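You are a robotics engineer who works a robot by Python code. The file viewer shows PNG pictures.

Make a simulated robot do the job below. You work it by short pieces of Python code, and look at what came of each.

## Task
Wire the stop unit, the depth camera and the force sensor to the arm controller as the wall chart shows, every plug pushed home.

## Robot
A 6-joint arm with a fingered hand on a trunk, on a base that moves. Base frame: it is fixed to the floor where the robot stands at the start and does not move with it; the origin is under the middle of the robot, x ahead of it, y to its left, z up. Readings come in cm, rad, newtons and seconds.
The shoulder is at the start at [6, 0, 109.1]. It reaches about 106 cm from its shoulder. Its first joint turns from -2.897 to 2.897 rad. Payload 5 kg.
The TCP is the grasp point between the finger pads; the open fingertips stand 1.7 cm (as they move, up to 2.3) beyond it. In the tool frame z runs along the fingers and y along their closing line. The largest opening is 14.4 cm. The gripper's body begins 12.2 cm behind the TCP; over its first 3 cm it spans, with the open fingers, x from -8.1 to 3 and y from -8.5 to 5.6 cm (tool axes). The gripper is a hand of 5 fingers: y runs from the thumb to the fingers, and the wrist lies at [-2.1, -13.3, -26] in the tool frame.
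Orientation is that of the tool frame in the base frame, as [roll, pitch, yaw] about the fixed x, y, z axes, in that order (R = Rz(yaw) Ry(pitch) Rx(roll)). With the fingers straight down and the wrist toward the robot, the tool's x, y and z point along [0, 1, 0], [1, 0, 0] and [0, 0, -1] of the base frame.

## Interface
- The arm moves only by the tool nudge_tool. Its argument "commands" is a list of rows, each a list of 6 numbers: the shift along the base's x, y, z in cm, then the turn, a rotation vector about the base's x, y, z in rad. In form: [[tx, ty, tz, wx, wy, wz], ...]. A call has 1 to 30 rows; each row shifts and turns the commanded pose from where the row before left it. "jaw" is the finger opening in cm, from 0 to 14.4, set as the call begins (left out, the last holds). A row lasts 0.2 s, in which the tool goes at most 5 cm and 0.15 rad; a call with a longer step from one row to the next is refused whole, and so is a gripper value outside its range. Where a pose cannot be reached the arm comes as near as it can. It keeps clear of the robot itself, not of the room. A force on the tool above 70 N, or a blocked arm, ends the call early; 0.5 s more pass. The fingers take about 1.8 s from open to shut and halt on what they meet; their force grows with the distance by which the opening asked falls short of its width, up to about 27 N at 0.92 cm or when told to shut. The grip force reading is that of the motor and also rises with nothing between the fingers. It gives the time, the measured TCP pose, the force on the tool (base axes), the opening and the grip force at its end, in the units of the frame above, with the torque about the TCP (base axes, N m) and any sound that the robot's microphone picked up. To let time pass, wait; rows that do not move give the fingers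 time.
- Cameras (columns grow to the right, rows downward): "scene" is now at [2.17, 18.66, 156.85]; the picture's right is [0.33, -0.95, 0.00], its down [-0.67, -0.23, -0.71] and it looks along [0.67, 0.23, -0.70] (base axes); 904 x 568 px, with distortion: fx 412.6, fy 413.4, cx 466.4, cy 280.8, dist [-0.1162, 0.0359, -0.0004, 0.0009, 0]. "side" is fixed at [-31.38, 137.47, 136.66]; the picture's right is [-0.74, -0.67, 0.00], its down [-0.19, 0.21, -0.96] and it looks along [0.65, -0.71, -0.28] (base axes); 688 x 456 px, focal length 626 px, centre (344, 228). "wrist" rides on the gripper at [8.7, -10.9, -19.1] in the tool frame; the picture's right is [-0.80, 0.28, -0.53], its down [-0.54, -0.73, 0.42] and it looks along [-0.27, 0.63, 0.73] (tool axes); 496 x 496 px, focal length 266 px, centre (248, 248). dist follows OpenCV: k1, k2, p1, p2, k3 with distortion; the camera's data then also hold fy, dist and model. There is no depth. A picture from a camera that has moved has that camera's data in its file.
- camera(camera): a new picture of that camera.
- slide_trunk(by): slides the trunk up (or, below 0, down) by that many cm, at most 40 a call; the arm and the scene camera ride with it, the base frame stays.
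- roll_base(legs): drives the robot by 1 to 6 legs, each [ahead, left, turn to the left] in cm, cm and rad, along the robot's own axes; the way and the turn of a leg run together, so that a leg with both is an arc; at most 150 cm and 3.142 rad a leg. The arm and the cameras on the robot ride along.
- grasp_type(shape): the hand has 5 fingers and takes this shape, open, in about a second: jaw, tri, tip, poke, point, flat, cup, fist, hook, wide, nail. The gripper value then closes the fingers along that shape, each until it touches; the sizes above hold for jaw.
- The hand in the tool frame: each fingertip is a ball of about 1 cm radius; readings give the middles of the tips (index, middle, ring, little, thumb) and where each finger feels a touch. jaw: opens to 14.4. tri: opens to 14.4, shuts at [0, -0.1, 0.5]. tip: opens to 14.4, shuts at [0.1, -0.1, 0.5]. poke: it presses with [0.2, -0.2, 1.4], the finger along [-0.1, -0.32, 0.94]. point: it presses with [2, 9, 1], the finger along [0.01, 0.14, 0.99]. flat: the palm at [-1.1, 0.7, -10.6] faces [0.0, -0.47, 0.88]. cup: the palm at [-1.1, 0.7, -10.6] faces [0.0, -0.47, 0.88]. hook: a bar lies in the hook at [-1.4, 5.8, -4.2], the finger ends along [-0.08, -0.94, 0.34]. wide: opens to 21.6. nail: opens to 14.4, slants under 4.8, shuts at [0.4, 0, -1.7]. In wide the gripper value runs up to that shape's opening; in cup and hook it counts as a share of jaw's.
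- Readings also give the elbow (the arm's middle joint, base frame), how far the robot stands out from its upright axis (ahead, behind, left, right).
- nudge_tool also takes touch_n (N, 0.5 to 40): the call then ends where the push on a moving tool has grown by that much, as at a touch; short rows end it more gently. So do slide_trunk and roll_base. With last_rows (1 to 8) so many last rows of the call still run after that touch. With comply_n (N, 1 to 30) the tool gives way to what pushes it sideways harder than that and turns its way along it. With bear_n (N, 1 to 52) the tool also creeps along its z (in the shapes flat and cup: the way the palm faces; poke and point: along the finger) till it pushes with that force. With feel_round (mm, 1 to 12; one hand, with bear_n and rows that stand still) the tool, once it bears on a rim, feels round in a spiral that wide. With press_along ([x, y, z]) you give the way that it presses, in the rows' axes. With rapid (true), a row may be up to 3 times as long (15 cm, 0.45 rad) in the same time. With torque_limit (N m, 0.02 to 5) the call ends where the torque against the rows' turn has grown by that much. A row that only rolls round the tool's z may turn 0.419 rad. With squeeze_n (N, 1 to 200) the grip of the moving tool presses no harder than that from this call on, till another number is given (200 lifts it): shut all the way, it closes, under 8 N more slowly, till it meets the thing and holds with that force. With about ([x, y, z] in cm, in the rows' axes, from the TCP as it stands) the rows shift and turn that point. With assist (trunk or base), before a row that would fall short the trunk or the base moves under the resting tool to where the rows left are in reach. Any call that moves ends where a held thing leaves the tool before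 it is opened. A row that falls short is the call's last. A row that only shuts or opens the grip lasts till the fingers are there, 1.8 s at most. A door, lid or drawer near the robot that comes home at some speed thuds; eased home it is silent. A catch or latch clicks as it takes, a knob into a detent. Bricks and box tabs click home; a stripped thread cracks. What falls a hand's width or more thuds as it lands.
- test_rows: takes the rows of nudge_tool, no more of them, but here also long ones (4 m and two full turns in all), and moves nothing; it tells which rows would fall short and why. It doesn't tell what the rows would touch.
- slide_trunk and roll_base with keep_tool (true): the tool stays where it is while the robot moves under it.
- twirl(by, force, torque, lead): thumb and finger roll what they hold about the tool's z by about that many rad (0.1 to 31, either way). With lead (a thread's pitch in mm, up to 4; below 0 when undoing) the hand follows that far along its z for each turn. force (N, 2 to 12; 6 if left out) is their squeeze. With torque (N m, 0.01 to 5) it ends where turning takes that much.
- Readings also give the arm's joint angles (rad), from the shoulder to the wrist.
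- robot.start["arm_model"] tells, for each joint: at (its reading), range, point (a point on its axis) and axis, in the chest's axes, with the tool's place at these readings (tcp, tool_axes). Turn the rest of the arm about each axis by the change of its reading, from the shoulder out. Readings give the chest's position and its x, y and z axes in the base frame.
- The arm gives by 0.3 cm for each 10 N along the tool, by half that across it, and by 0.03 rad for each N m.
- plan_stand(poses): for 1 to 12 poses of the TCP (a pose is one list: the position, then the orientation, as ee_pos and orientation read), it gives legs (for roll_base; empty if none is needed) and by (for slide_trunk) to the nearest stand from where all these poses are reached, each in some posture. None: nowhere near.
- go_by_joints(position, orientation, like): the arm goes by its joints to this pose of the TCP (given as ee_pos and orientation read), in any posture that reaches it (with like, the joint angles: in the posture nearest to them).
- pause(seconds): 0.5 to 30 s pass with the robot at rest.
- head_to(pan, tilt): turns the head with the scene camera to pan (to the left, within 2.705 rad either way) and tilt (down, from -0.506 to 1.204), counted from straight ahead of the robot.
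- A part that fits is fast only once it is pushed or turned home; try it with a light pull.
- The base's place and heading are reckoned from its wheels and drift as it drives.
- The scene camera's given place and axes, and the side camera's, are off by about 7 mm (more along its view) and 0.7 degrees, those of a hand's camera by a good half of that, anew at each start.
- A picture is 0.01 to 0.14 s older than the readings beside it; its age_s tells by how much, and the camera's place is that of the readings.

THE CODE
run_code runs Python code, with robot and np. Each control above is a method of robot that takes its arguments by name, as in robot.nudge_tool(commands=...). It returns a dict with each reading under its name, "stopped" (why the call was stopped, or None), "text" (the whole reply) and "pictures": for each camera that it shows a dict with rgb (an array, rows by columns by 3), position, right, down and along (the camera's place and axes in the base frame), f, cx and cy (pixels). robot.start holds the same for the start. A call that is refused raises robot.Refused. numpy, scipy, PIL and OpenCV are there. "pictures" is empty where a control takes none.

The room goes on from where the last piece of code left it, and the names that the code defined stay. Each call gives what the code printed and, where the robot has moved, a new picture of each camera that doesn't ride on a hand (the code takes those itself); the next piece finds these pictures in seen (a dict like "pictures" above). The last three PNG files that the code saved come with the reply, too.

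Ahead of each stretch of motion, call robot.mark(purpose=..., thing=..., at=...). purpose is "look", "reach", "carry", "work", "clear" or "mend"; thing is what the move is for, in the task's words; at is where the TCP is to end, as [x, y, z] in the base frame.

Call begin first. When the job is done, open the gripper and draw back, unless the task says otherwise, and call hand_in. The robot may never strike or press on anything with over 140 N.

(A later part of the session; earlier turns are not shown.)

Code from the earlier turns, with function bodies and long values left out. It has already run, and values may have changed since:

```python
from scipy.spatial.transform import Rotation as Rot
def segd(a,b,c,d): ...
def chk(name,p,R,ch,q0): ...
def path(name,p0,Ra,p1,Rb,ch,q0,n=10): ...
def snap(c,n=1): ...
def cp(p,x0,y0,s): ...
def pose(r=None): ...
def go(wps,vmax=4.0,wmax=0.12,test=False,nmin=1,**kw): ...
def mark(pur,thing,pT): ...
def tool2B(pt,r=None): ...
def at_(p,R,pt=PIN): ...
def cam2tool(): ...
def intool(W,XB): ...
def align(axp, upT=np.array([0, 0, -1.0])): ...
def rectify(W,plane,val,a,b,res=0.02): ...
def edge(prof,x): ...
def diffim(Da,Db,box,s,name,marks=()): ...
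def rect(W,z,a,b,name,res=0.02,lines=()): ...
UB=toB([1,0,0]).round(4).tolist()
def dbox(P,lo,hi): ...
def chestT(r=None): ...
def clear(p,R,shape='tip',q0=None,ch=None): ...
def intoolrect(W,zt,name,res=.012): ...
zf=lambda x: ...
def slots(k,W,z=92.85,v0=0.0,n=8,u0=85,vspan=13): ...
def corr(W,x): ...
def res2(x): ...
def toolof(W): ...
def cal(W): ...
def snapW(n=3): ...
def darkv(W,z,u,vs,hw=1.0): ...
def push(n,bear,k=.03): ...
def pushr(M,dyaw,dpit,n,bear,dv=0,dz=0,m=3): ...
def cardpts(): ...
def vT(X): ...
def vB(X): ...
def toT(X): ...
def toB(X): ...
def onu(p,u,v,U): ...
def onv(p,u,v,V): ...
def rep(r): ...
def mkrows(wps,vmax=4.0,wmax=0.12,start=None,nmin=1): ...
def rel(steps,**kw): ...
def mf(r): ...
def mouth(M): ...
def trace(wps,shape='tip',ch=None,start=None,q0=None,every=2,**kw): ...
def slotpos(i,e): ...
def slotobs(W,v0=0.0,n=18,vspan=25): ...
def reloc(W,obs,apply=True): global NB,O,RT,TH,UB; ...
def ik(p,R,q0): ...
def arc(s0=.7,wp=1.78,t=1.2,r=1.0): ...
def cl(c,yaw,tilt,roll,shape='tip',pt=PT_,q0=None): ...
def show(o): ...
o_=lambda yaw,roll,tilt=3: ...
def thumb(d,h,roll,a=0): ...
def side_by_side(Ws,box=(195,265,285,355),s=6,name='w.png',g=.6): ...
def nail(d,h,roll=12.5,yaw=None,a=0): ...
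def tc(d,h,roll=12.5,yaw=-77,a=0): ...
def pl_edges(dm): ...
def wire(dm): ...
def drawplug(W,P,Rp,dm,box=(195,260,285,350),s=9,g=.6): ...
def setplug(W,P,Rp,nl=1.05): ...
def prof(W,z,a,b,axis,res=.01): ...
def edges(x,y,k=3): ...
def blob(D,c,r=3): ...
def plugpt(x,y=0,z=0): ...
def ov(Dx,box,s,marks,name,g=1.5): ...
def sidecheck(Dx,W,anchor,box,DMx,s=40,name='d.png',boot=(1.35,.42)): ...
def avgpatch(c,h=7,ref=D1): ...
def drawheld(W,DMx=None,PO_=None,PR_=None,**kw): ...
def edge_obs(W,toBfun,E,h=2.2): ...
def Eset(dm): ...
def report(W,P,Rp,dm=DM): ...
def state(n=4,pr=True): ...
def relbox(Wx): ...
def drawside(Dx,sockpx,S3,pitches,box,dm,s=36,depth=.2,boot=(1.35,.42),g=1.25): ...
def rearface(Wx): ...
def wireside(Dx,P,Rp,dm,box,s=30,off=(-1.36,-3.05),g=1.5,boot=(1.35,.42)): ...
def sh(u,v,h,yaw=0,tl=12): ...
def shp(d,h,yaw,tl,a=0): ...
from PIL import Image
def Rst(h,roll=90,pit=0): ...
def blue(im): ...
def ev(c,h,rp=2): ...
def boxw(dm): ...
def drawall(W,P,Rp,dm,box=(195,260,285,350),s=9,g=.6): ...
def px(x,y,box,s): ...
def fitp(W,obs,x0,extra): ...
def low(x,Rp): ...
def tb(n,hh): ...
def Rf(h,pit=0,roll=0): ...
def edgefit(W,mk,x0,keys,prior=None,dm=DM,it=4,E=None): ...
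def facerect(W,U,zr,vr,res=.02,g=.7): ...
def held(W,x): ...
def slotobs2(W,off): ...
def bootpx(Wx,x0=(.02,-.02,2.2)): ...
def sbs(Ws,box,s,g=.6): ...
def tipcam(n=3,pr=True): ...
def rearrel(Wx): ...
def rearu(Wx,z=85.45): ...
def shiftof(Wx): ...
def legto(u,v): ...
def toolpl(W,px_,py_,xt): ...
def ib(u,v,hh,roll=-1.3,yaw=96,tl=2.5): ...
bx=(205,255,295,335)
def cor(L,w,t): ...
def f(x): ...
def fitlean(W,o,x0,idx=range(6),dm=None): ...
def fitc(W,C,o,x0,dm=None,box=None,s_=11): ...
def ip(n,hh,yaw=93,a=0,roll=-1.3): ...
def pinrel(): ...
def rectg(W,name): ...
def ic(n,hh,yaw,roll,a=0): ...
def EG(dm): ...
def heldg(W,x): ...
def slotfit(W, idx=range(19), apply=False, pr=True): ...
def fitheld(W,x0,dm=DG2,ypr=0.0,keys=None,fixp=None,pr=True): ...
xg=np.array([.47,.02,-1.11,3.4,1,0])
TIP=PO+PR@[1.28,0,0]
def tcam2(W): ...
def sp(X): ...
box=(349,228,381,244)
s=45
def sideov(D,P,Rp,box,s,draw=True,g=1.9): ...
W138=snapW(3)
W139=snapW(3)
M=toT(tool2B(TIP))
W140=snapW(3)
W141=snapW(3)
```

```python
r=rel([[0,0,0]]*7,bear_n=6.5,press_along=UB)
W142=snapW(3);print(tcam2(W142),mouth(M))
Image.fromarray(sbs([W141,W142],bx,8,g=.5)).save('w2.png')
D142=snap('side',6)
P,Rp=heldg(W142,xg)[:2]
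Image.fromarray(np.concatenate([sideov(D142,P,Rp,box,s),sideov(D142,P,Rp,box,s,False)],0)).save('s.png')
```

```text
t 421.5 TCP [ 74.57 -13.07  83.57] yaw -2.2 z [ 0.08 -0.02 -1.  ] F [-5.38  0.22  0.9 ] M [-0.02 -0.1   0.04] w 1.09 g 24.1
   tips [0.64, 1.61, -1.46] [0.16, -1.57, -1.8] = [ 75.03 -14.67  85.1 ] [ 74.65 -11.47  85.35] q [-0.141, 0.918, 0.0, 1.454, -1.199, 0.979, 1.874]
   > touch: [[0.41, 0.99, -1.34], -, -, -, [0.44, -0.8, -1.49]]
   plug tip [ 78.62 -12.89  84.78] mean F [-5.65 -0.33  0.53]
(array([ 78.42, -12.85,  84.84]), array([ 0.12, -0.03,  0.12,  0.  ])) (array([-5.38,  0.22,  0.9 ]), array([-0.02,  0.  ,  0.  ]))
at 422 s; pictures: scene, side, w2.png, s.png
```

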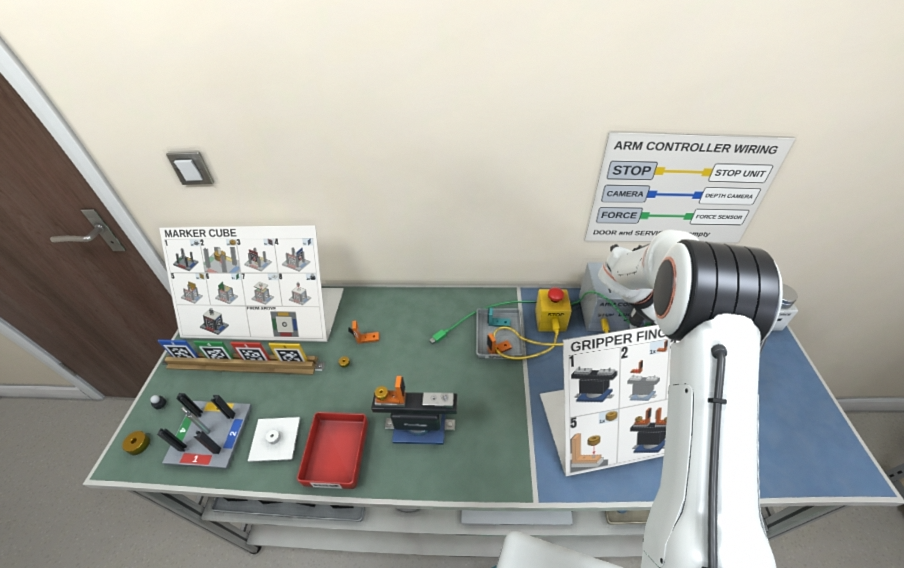

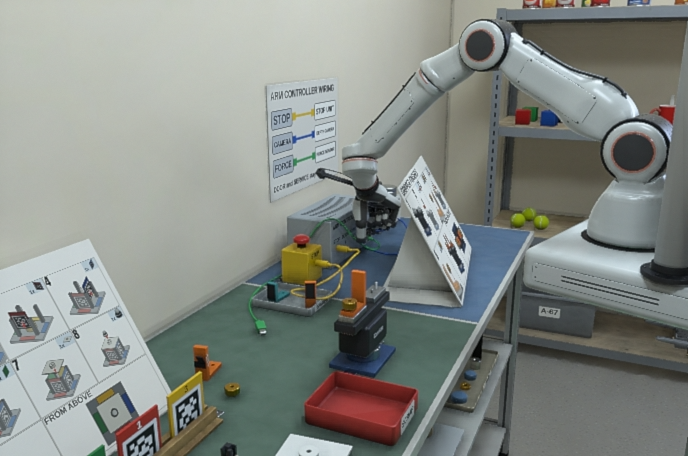

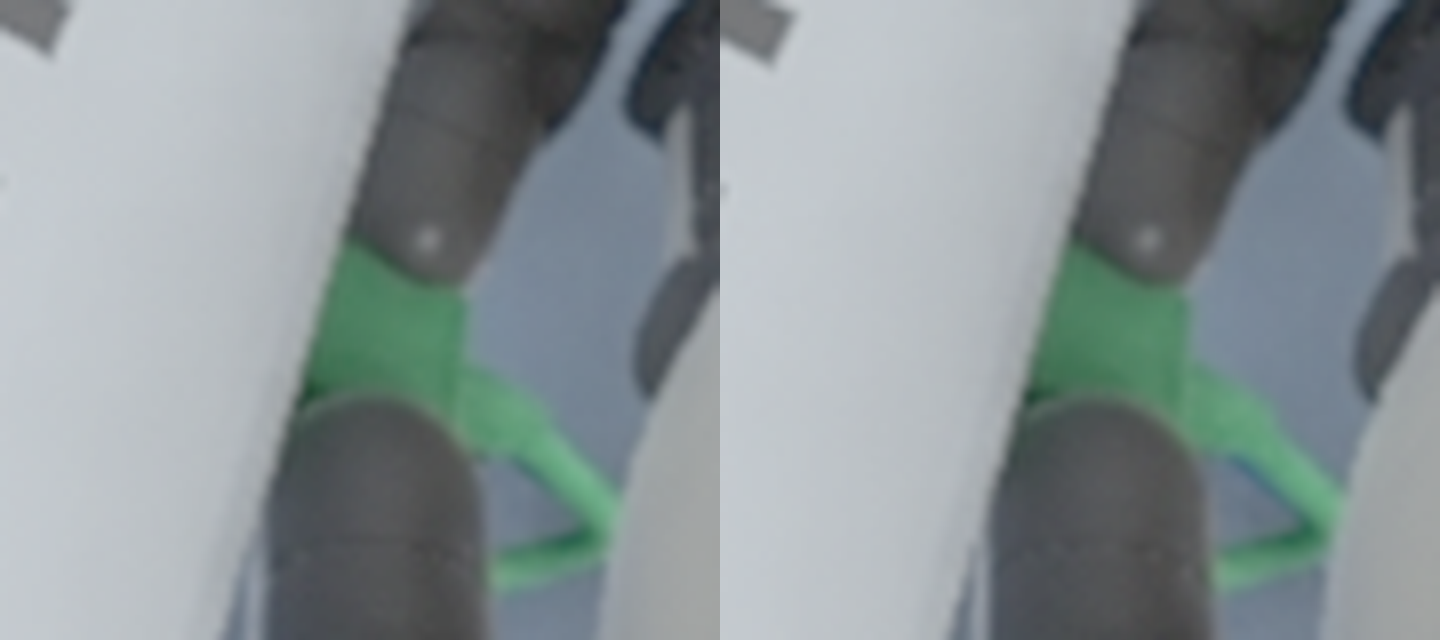

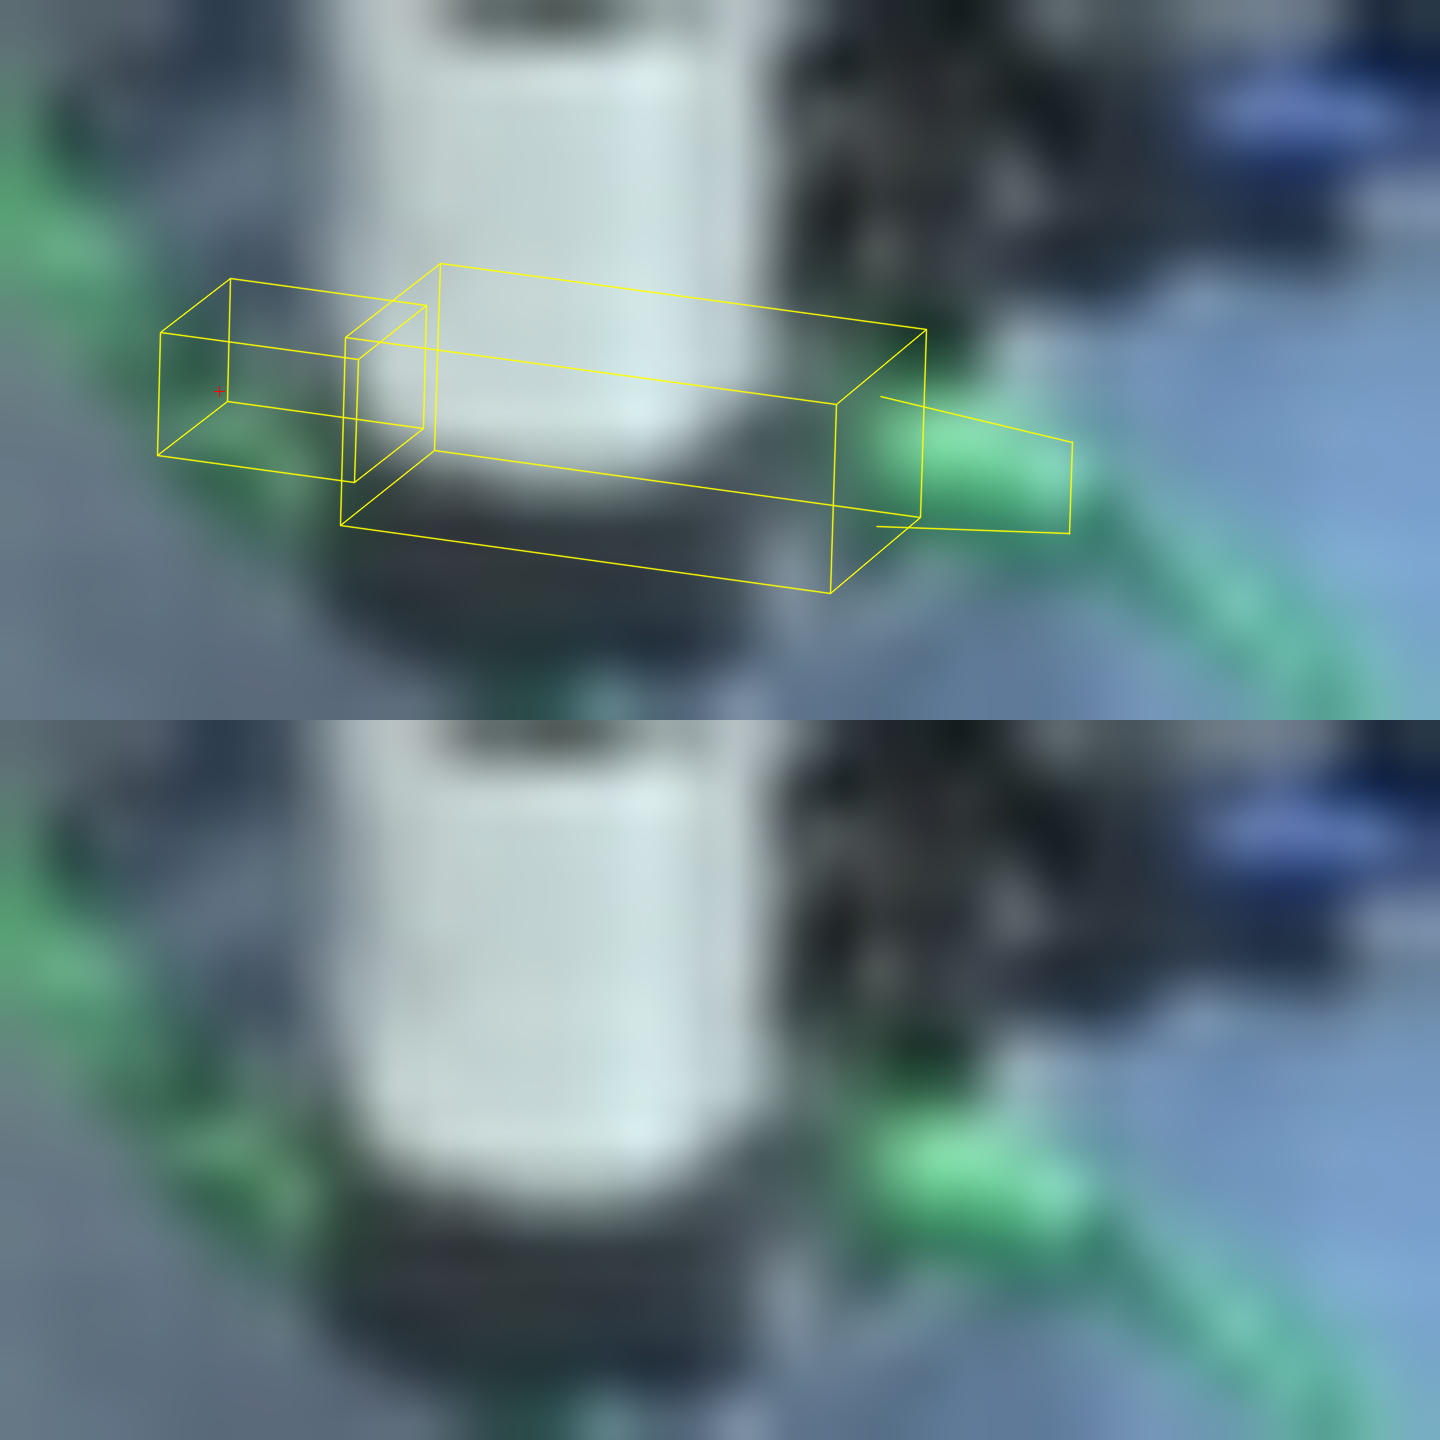

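```python
M=toT(tool2B(TIP))+[-.1,0.2,0]
r=rel([[-0.12,0,0]]+[[0,0,0]]*1,bear_n=2,press_along=UB)
r=pushr(M,-2.5,0,8,2.0,dv=-0.28,dz=0.03,m=4)
W143=snapW(3);print(tcam2(W143))
Image.fromarray(sbs([W142,W143],bx,8,g=.5)).save('w2.png')
```

```text
t 422.1 TCP [ 74.54 -13.04  83.57] yaw -2.2 z [ 0.08 -0.02 -1.  ] F [-2.31  0.31  0.2 ] M [-0.05 -0.05  0.04] w 1.09 g 23.6
   tips [0.64, 1.61, -1.46] [0.13, -1.62, -1.89] = [ 74.99 -14.64  85.1 ] [ 74.58 -11.39  85.44] q [-0.141, 0.915, 0.0, 1.459, -1.201, 0.976, 1.878]
   > touch: [[0.45, 0.97, -1.38], -, -, -, [0.29, -0.8, -1.52]]
   plug tip [ 78.59 -12.86  84.78] mean F [-2.31  0.31  0.2 ]
t 423.9 TCP [ 74.73 -13.23  83.59] yaw -4.6 z [ 0.08 -0.03 -1.  ] F [-1.91  2.28 -0.4 ] M [-0.02 -0.    0.06] w 1.09 g 24.4
   tips [0.64, 1.61, -1.46] [0.13, -1.62, -1.89] = [ 75.12 -14.85  85.13] [ 74.84 -11.58  85.45] q [-0.147, 0.932, 0.0, 1.426, -1.189, 1.021, 1.873]
   > touch: [[0.37, 1.02, -1.44], -, -, -, [0.42, -0.82, -1.42]]
   plug tip [ 78.78 -13.22  84.8 ] mean F [-1.91  1.36 -0.4 ]
   mean [-1.91  1.36 -0.4 ] mouth (array([-1.91,  2.28, -0.4 ]), array([ 0.01,  0.  , -0.04]))
(array([ 78.51, -13.06,  84.89]), array([ 0.16, -0.06, -0.07, -0.  ]))
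at 424 s; pictures: scene, side, w2.png
```

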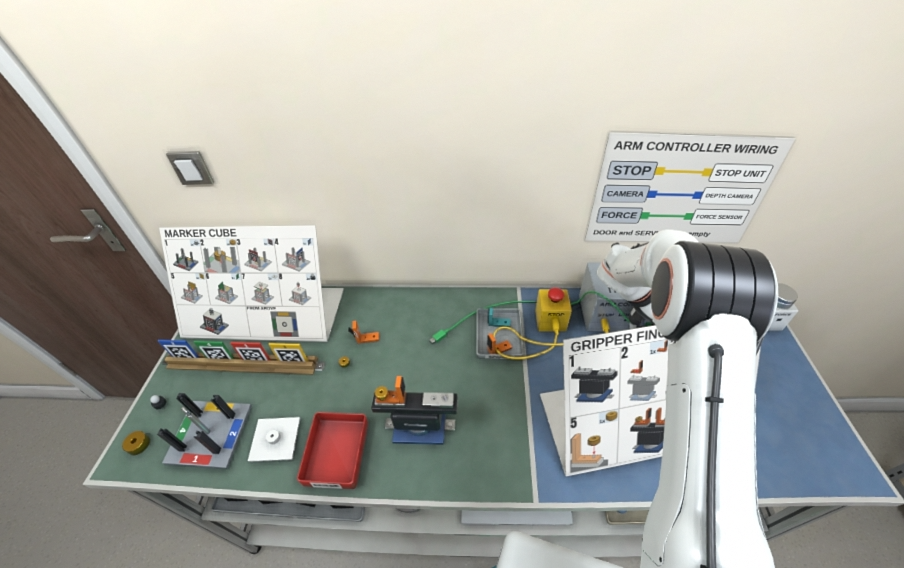

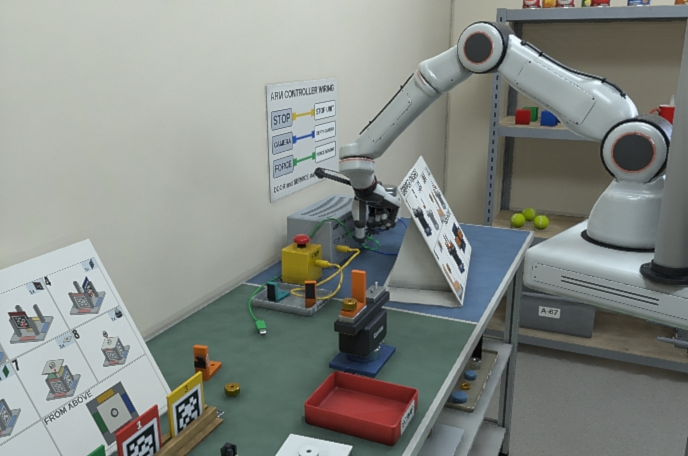

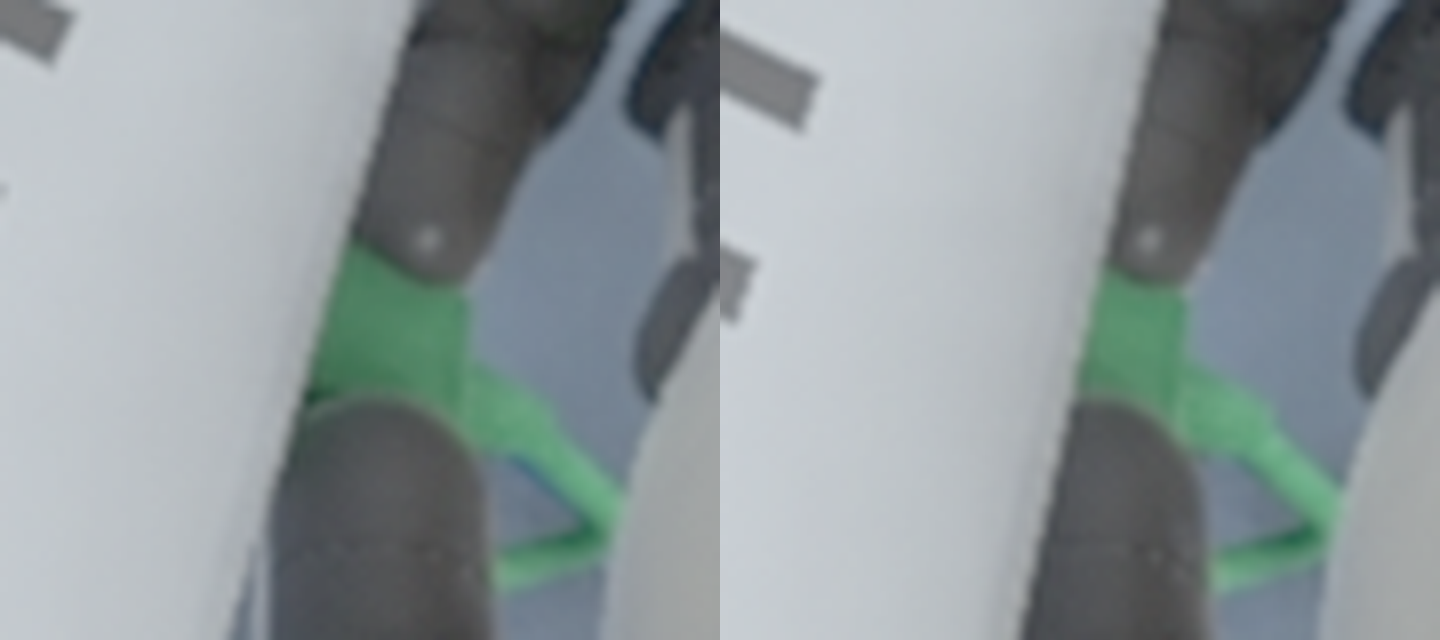

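```python
r=rel([[0,0,0]]*7,bear_n=8,press_along=UB)
W144=snapW(3);print(tcam2(W144),mouth(M))
Image.fromarray(sbs([W143,W144],bx,8,g=.5)).save('w2.png')
D144=snap('side',6)
P,Rp=heldg(W144,xg)[:2]
Image.fromarray(np.concatenate([sideov(D144,P,Rp,box,s),sideov(D144,P,Rp,box,s,False)],0)).save('s.png')
```

```text
t 425.8 TCP [ 74.95 -13.13  83.62] yaw -4.7 z [ 0.08 -0.02 -1.  ] F [-5.05  0.95 -0.1 ] M [-0.05 -0.04  0.05] w 1.08 g 24.3
   tips [0.64, 1.61, -1.46] [0.16, -1.58, -1.82] = [ 75.33 -14.75  85.15] [ 75.09 -11.53  85.42] q [-0.148, 0.941, 0.0, 1.408, -1.183, 1.03, 1.864]
   > touch: [[0.45, 1.04, -1.38], -, -, -, [0.43, -0.8, -1.48]]
   plug tip [ 79.   -13.13  84.83] mean F [-4.6   1.71  0.37]
(array([ 78.86, -13.06,  84.87]), array([ 0.11, -0.08,  0.03, -0.  ])) (array([-5.05,  0.95, -0.1 ]), array([-0.04,  0.02, -0.01]))
at 426 s; pictures: scene, side, w2.png, s.png
```

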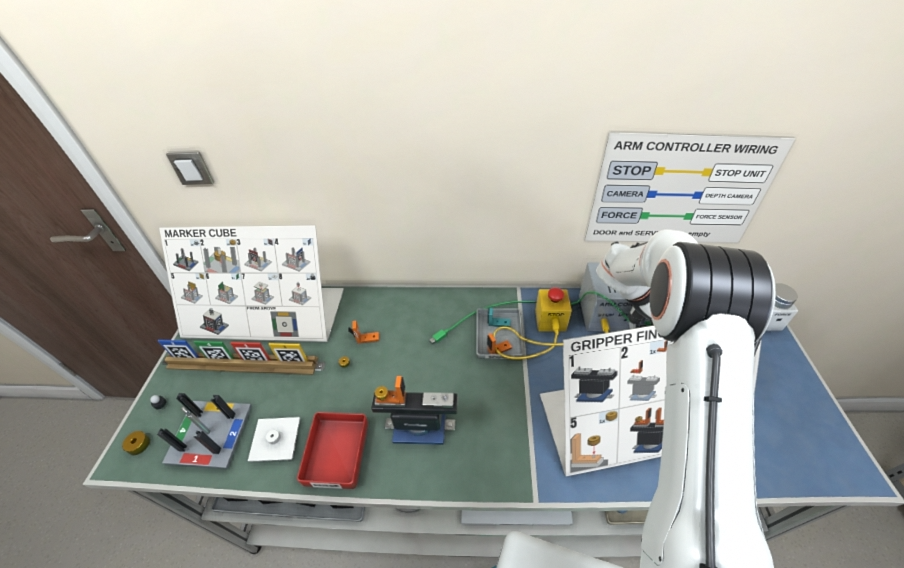

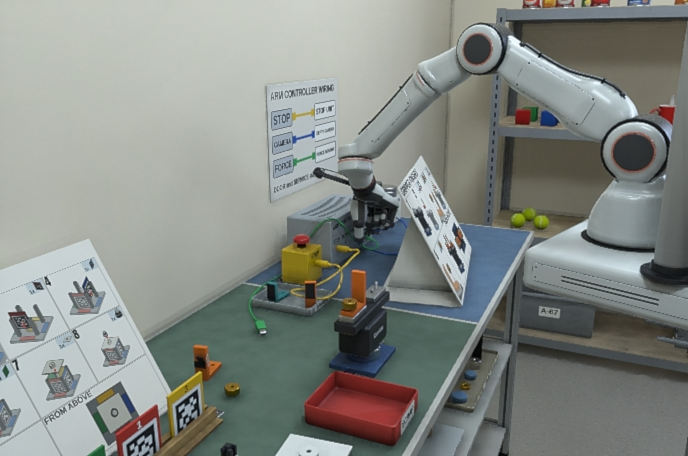

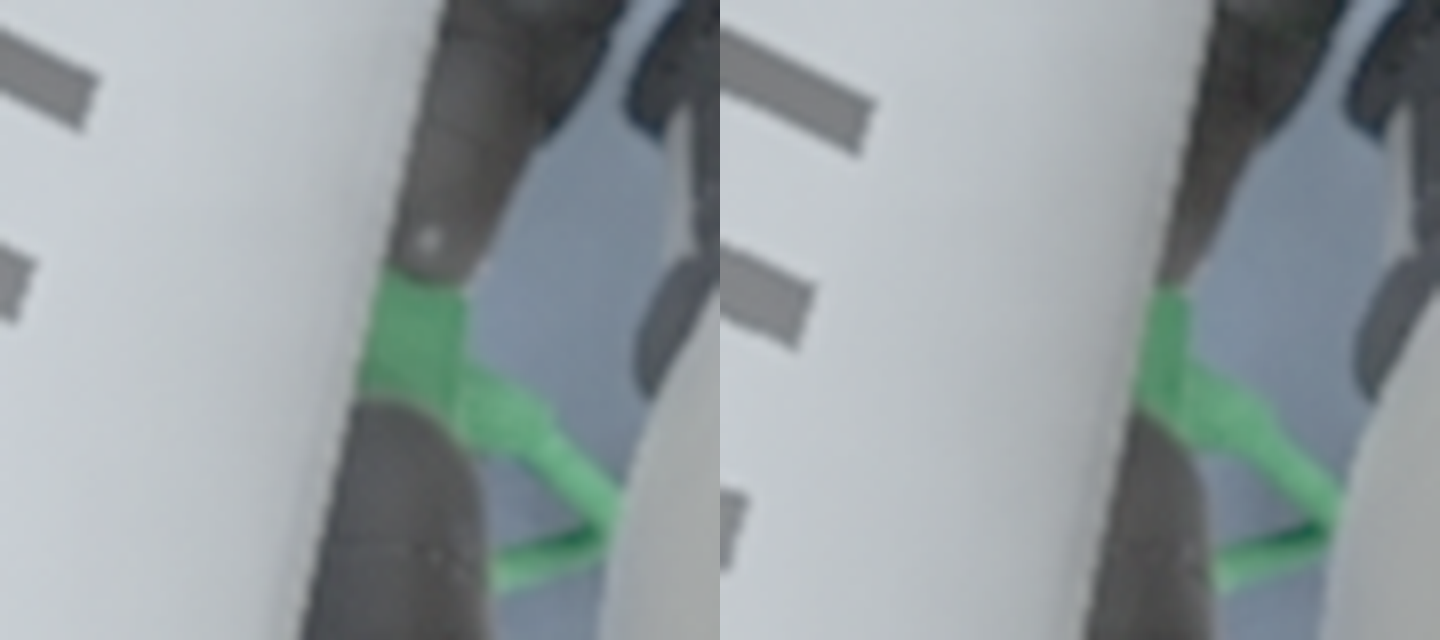

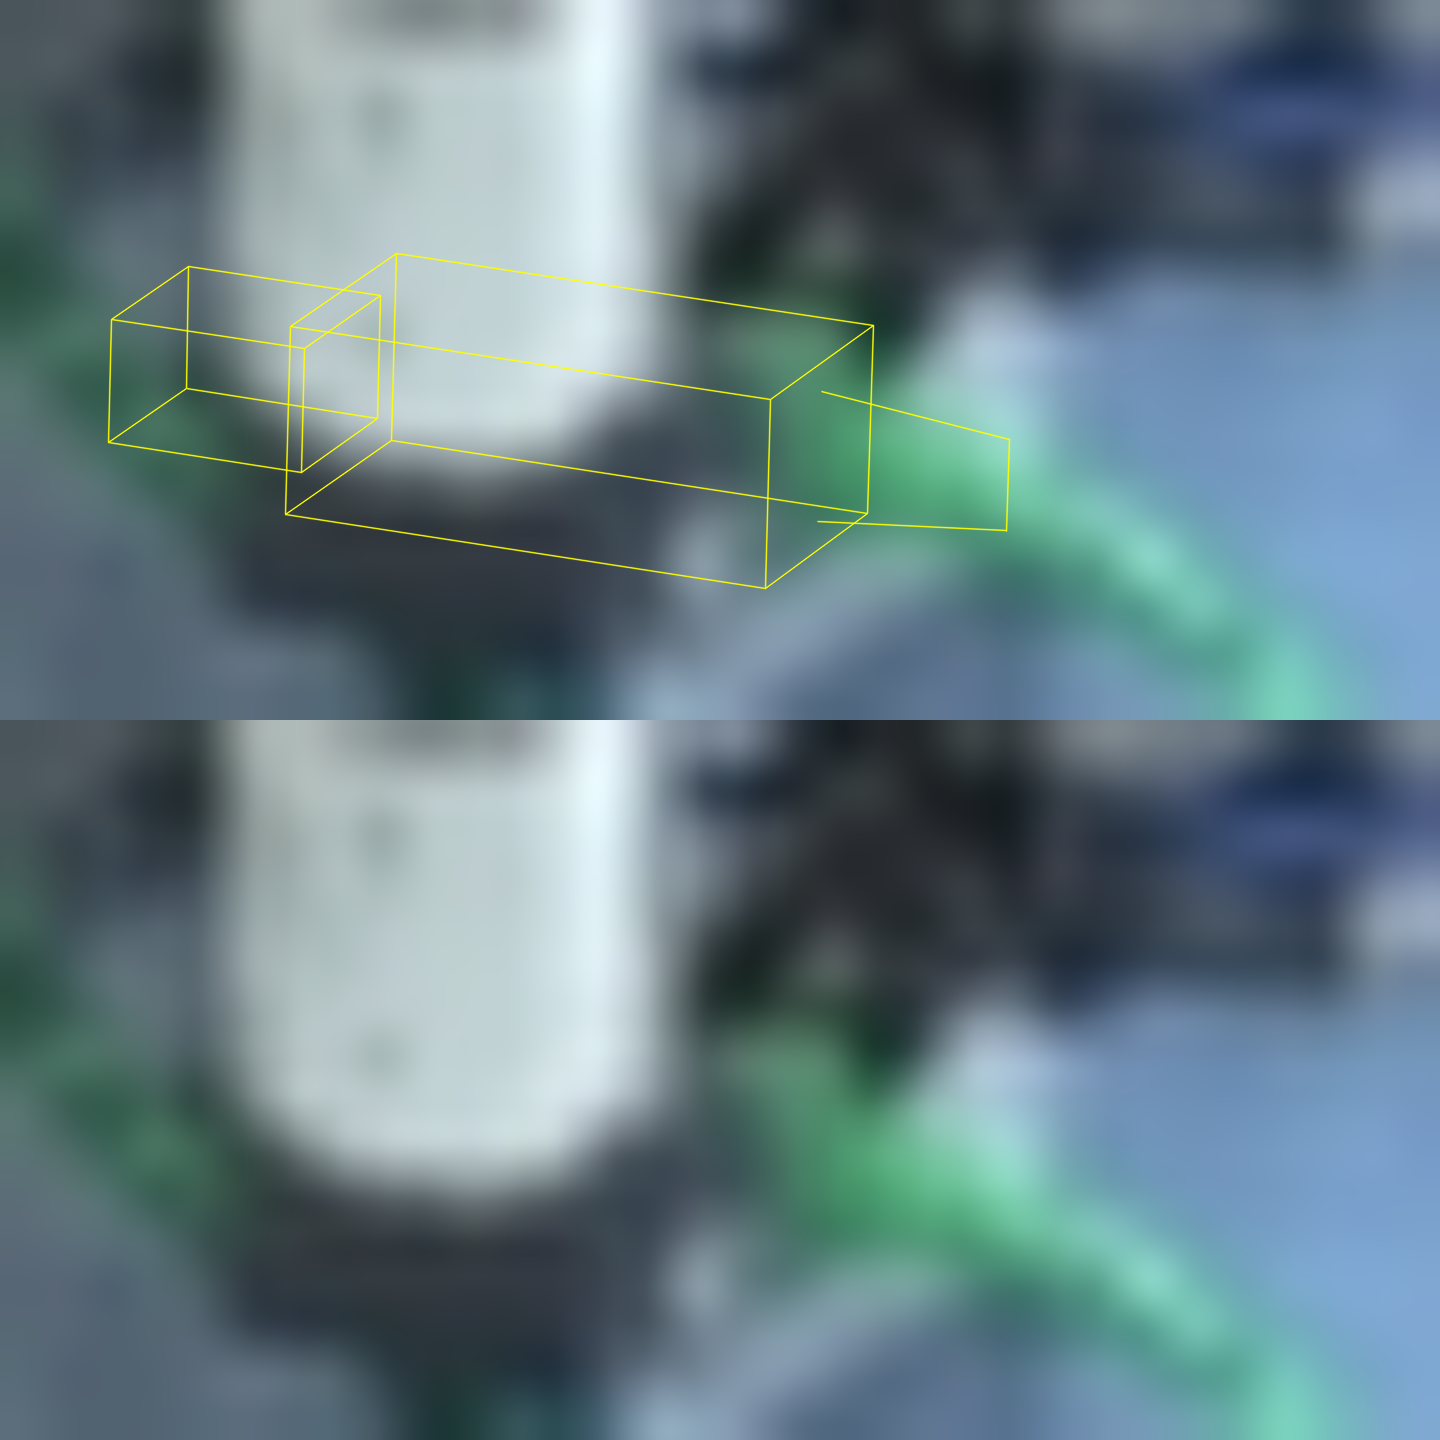

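```python
r=rel([[0,0.07,0]]*2+[[0,0,0]]*6,bear_n=14,press_along=UB,squeeze_n=200,jaw=0)
W145=snapW(3);print(tcam2(W145),mouth(M))
Image.fromarray(sbs([W144,W145],bx,8,g=.5)).save('w2.png')
D145=snap('side',6)
P,Rp=heldg(W145,xg)[:2]
Image.fromarray(np.concatenate([sideov(D145,P,Rp,box,s),sideov(D145,P,Rp,box,s,False)],0)).save('s.png')
```

```text
t 427.7 TCP [ 75.15 -13.17  83.6 ] yaw -5.6 z [ 0.08 -0.02 -1.  ] F [-14.14  -3.32   1.4 ] M [ 0.1  -0.27 -0.26] w 1.03 g 26.9
   tips [1.4, 1.56, -1.56] [0.04, -1.45, -1.9] = [ 76.27 -14.82  85.29] [ 75.19 -11.69  85.48] q [-0.147, 0.953, 0.0, 1.384, -1.171, 1.045, 1.852]
   > touch: [[1.31, 0.79, -1.5], -, -, -, [0.4, -0.8, -1.35]]
   plug tip [ 79.21 -13.23  84.81] mean F [-12.97  -3.69   0.82]
(array([ 79.11, -13.25,  84.87]), array([ 0.08, -0.17, -0.07,  0.  ])) (array([-14.14,  -3.32,   1.4 ]), array([ 0.06, -0.06, -0.22]))
at 428 s; pictures: scene, side, w2.png, s.png
```

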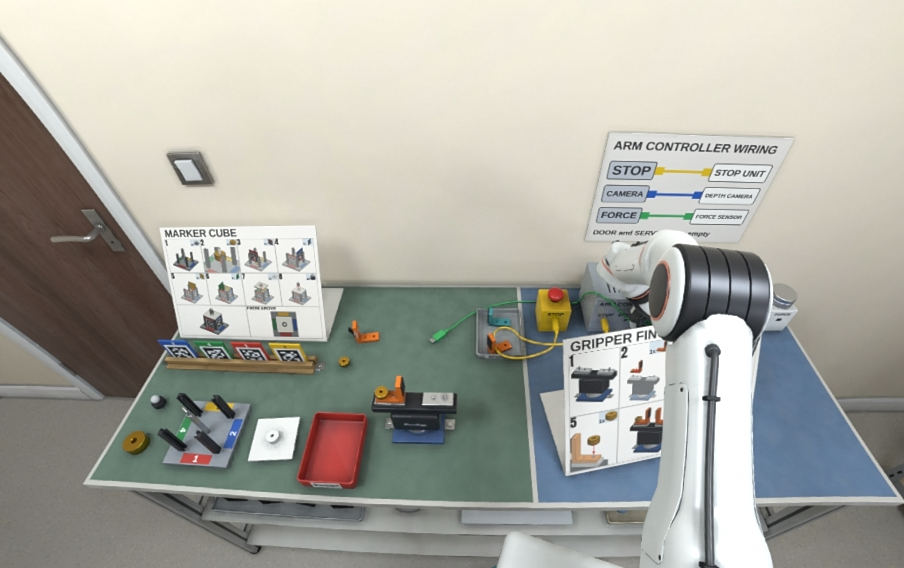

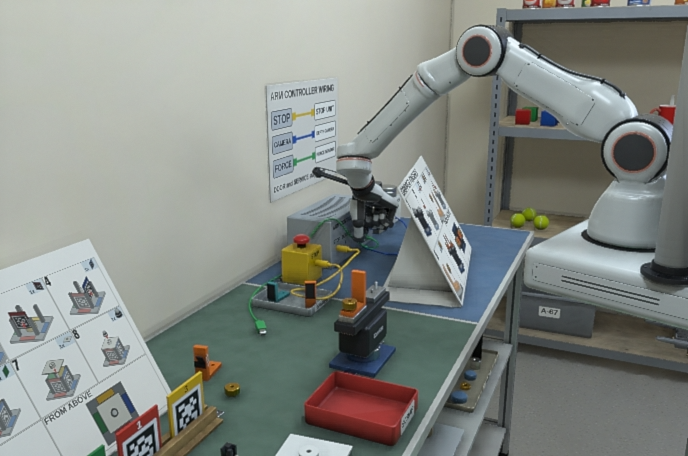

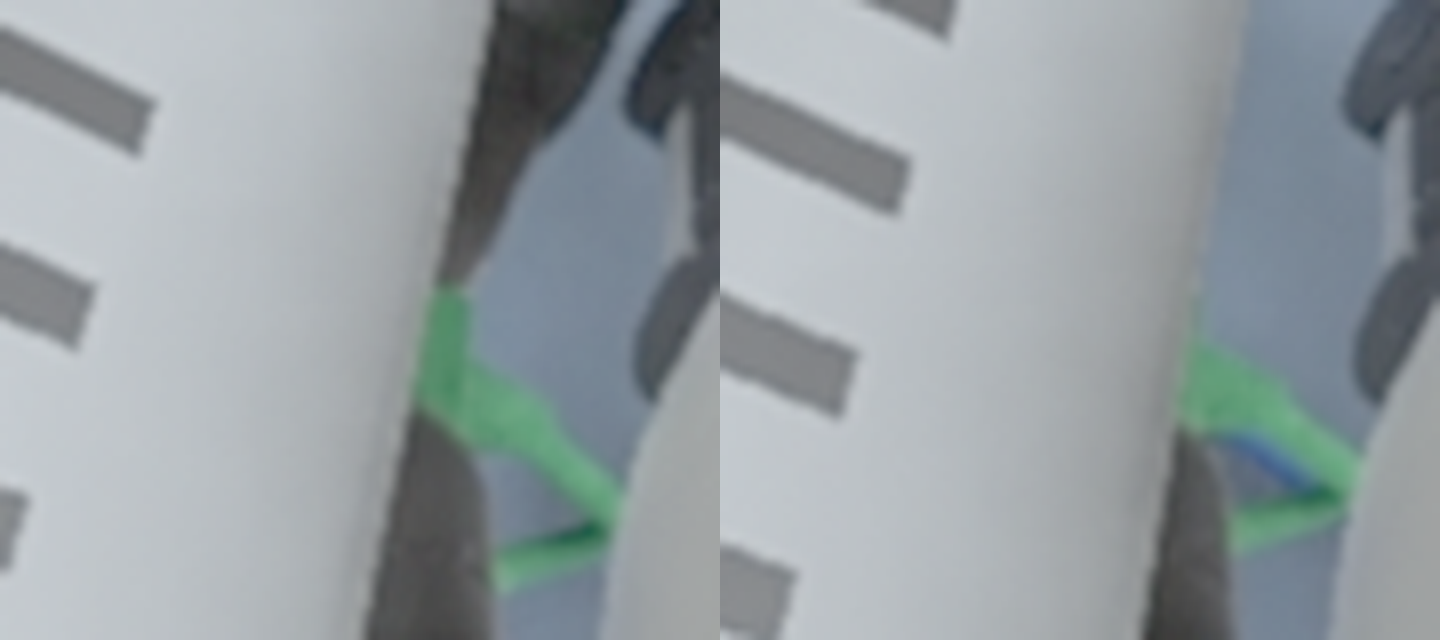

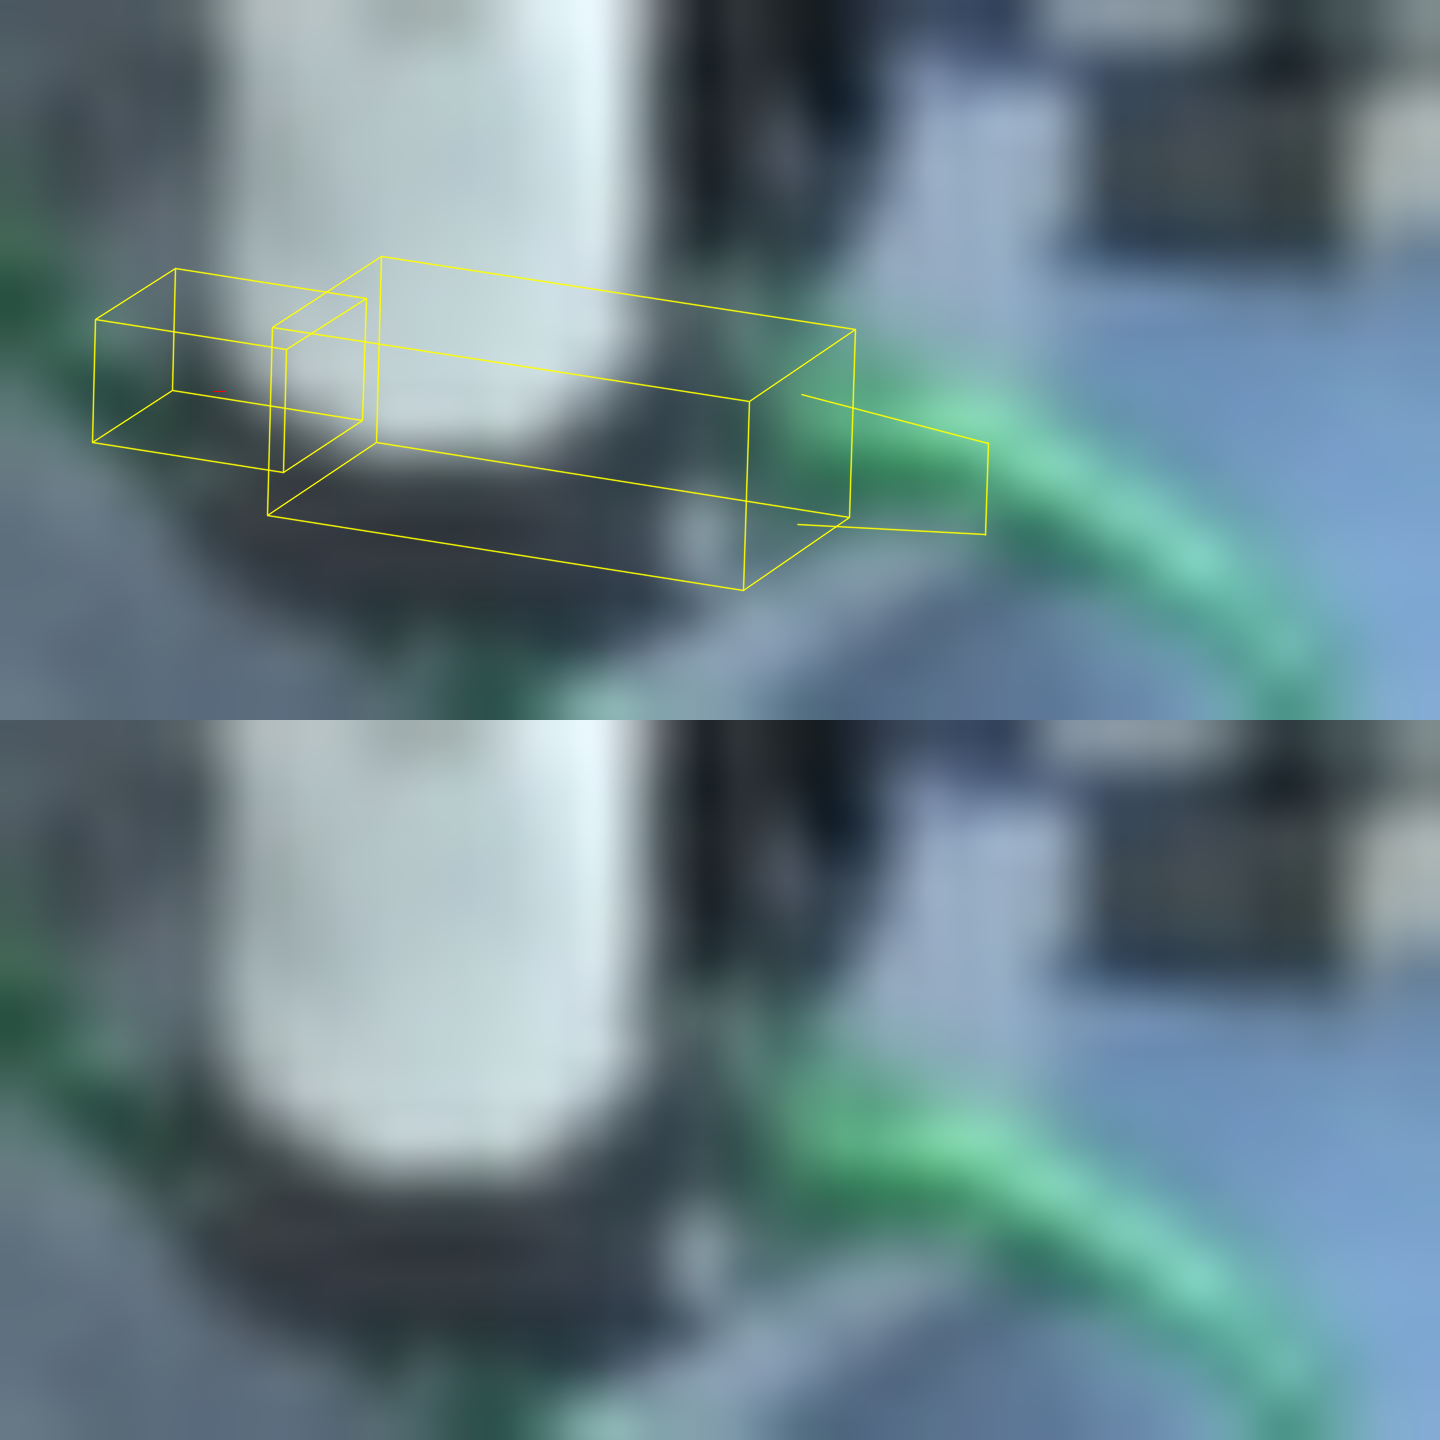

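```python
M=np.array([78.4,-12.75,84.85])
r=rel([[0,0.05,0]]*2+[[0,0,0]]*4,bear_n=7,press_along=UB,squeeze_n=14,jaw=0)
W146=snapW(3);print(tcam2(W146),mouth(M))
Image.fromarray(sbs([W145,W146],bx,8,g=.5)).save('w2.png')
```

```text
t 429.0 TCP [ 75.55 -12.8   83.66] yaw -4.7 z [ 0.08 -0.02 -1.  ] F [-4.88  0.48  0.6 ] M [ 0.01 -0.13  0.06] w 1.04 g 13.9
   tips [0.39, 1.59, -1.48] [-0.09, -1.7, -1.79] = [ 75.69 -14.38  85.19] [ 75.46 -11.06  85.41] q [-0.152, 0.955, 0.0, 1.381, -1.176, 1.044, 1.847]
   > touch: [[0.16, 0.97, -1.29], -, -, -, [-0.15, -0.9, -1.52]]
   plug tip [ 79.61 -12.8   84.88] mean F [-4.41  0.66  1.28]
(array([ 79.53, -12.84,  84.95]), array([ 0.04, -0.23,  0.01, -0.  ])) (array([-4.88,  0.48,  0.6 ]), array([ 0.02, -0.05,  0.04]))
at 429 s; pictures: scene, side, w2.png
```

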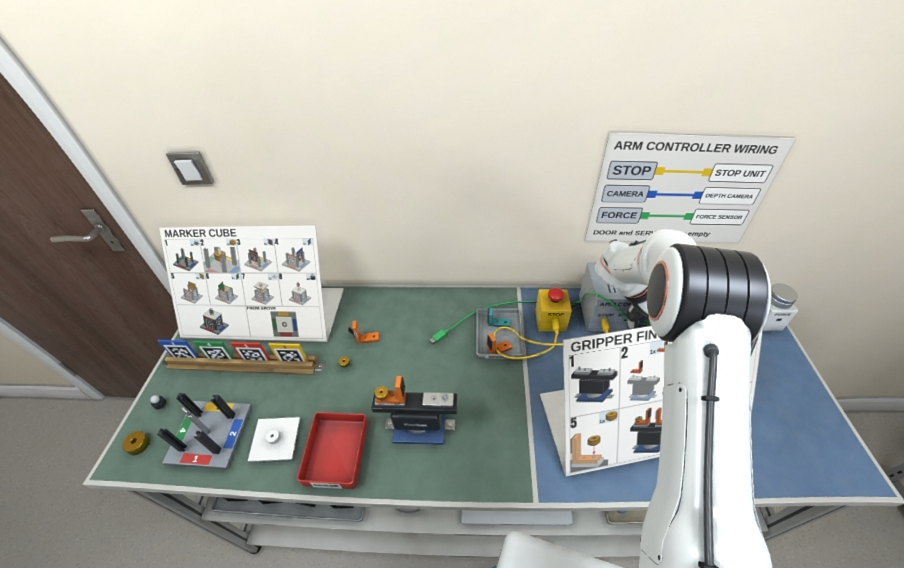

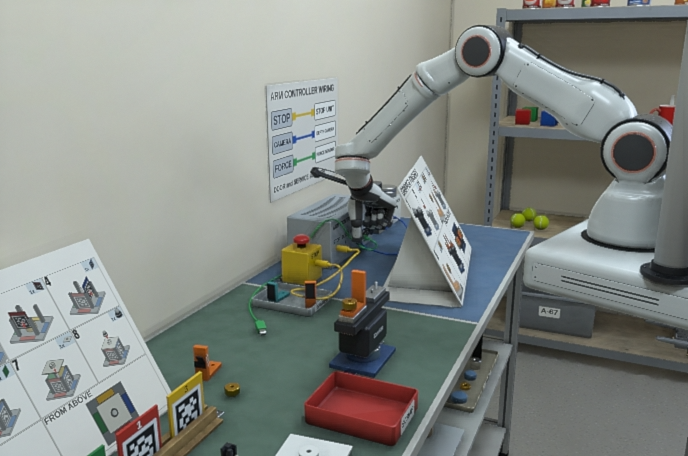

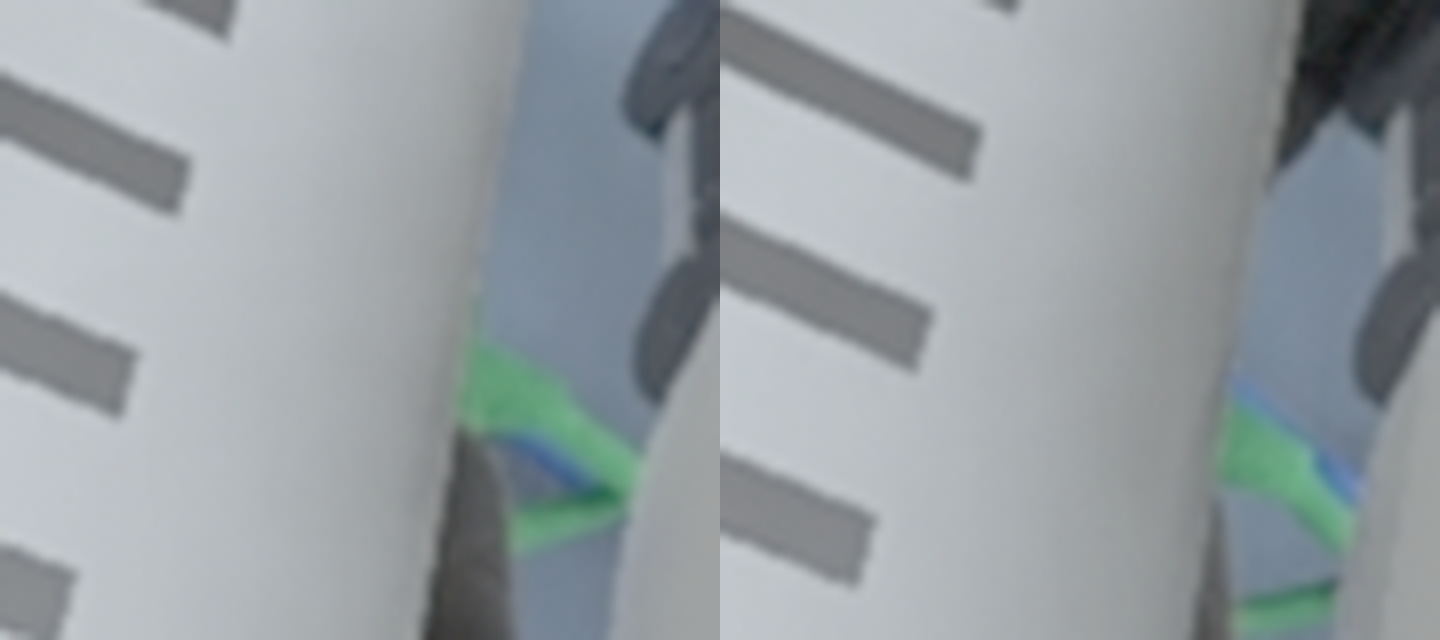

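```python
p,R=pose();Pn=p+R@np.array([.15,0,-1.3])
dR=Rot.from_rotvec(np.radians([0,-5,1.5])).as_matrix()
print(show(clear(Pn+dR@(p-Pn)+[.6,0,0],dR@R,'nail')))
r=pushr(Pn,1.5,-5,7,8,m=5)
print(mouth(M))
W147=snapW(3);print(tcam2(W147))
Image.fromarray(sbs([W146,W147],bx,8,g=.5)).save('w2.png')
D147=snap('side',6)
Image.fromarray(sbs([D147],(335,195,385,250),16,g=.7)).save('s.png')
```

```text
([-0.15, 0.92, 0.0, 1.46, -1.23, 0.92, 2.0], 0.0, 4.6, 11, 0.5, 17, 11.0)
t 430.6 TCP [ 75.81 -12.84  83.67] yaw -3.1 z [ 0.16 -0.02 -0.99] F [-6.75 -1.13  1.  ] M [-0.03 -0.1   0.  ] w 1.0 g 14.4
   tips [0.39, 1.59, -1.48] [-0.09, -1.7, -1.79] = [ 75.87 -14.41  85.22] [ 75.53 -11.1   85.4 ] q [-0.143, 0.911, 0.0, 1.478, -1.236, 0.911, 2.009]
   > touch: [[0.24, 0.93, -1.33], -, -, -, [-0.12, -0.86, -1.55]]
   plug tip [ 79.75 -12.72  85.21] mean F [-7.6   0.24  0.73]
   mean [-7.6   0.24  0.73] mouth (array([-6.75, -1.13,  1.  ]), array([-0.05, -0.02, -0.01]))
(array([-6.75, -1.13,  1.  ]), array([-0.05,  0.  ,  0.02]))
(array([ 79.65, -12.78,  85.2 ]), array([ 0.28, -0.08,  0.01,  0.  ]))
at 431 s; pictures: scene, side, w2.png, s.png
```

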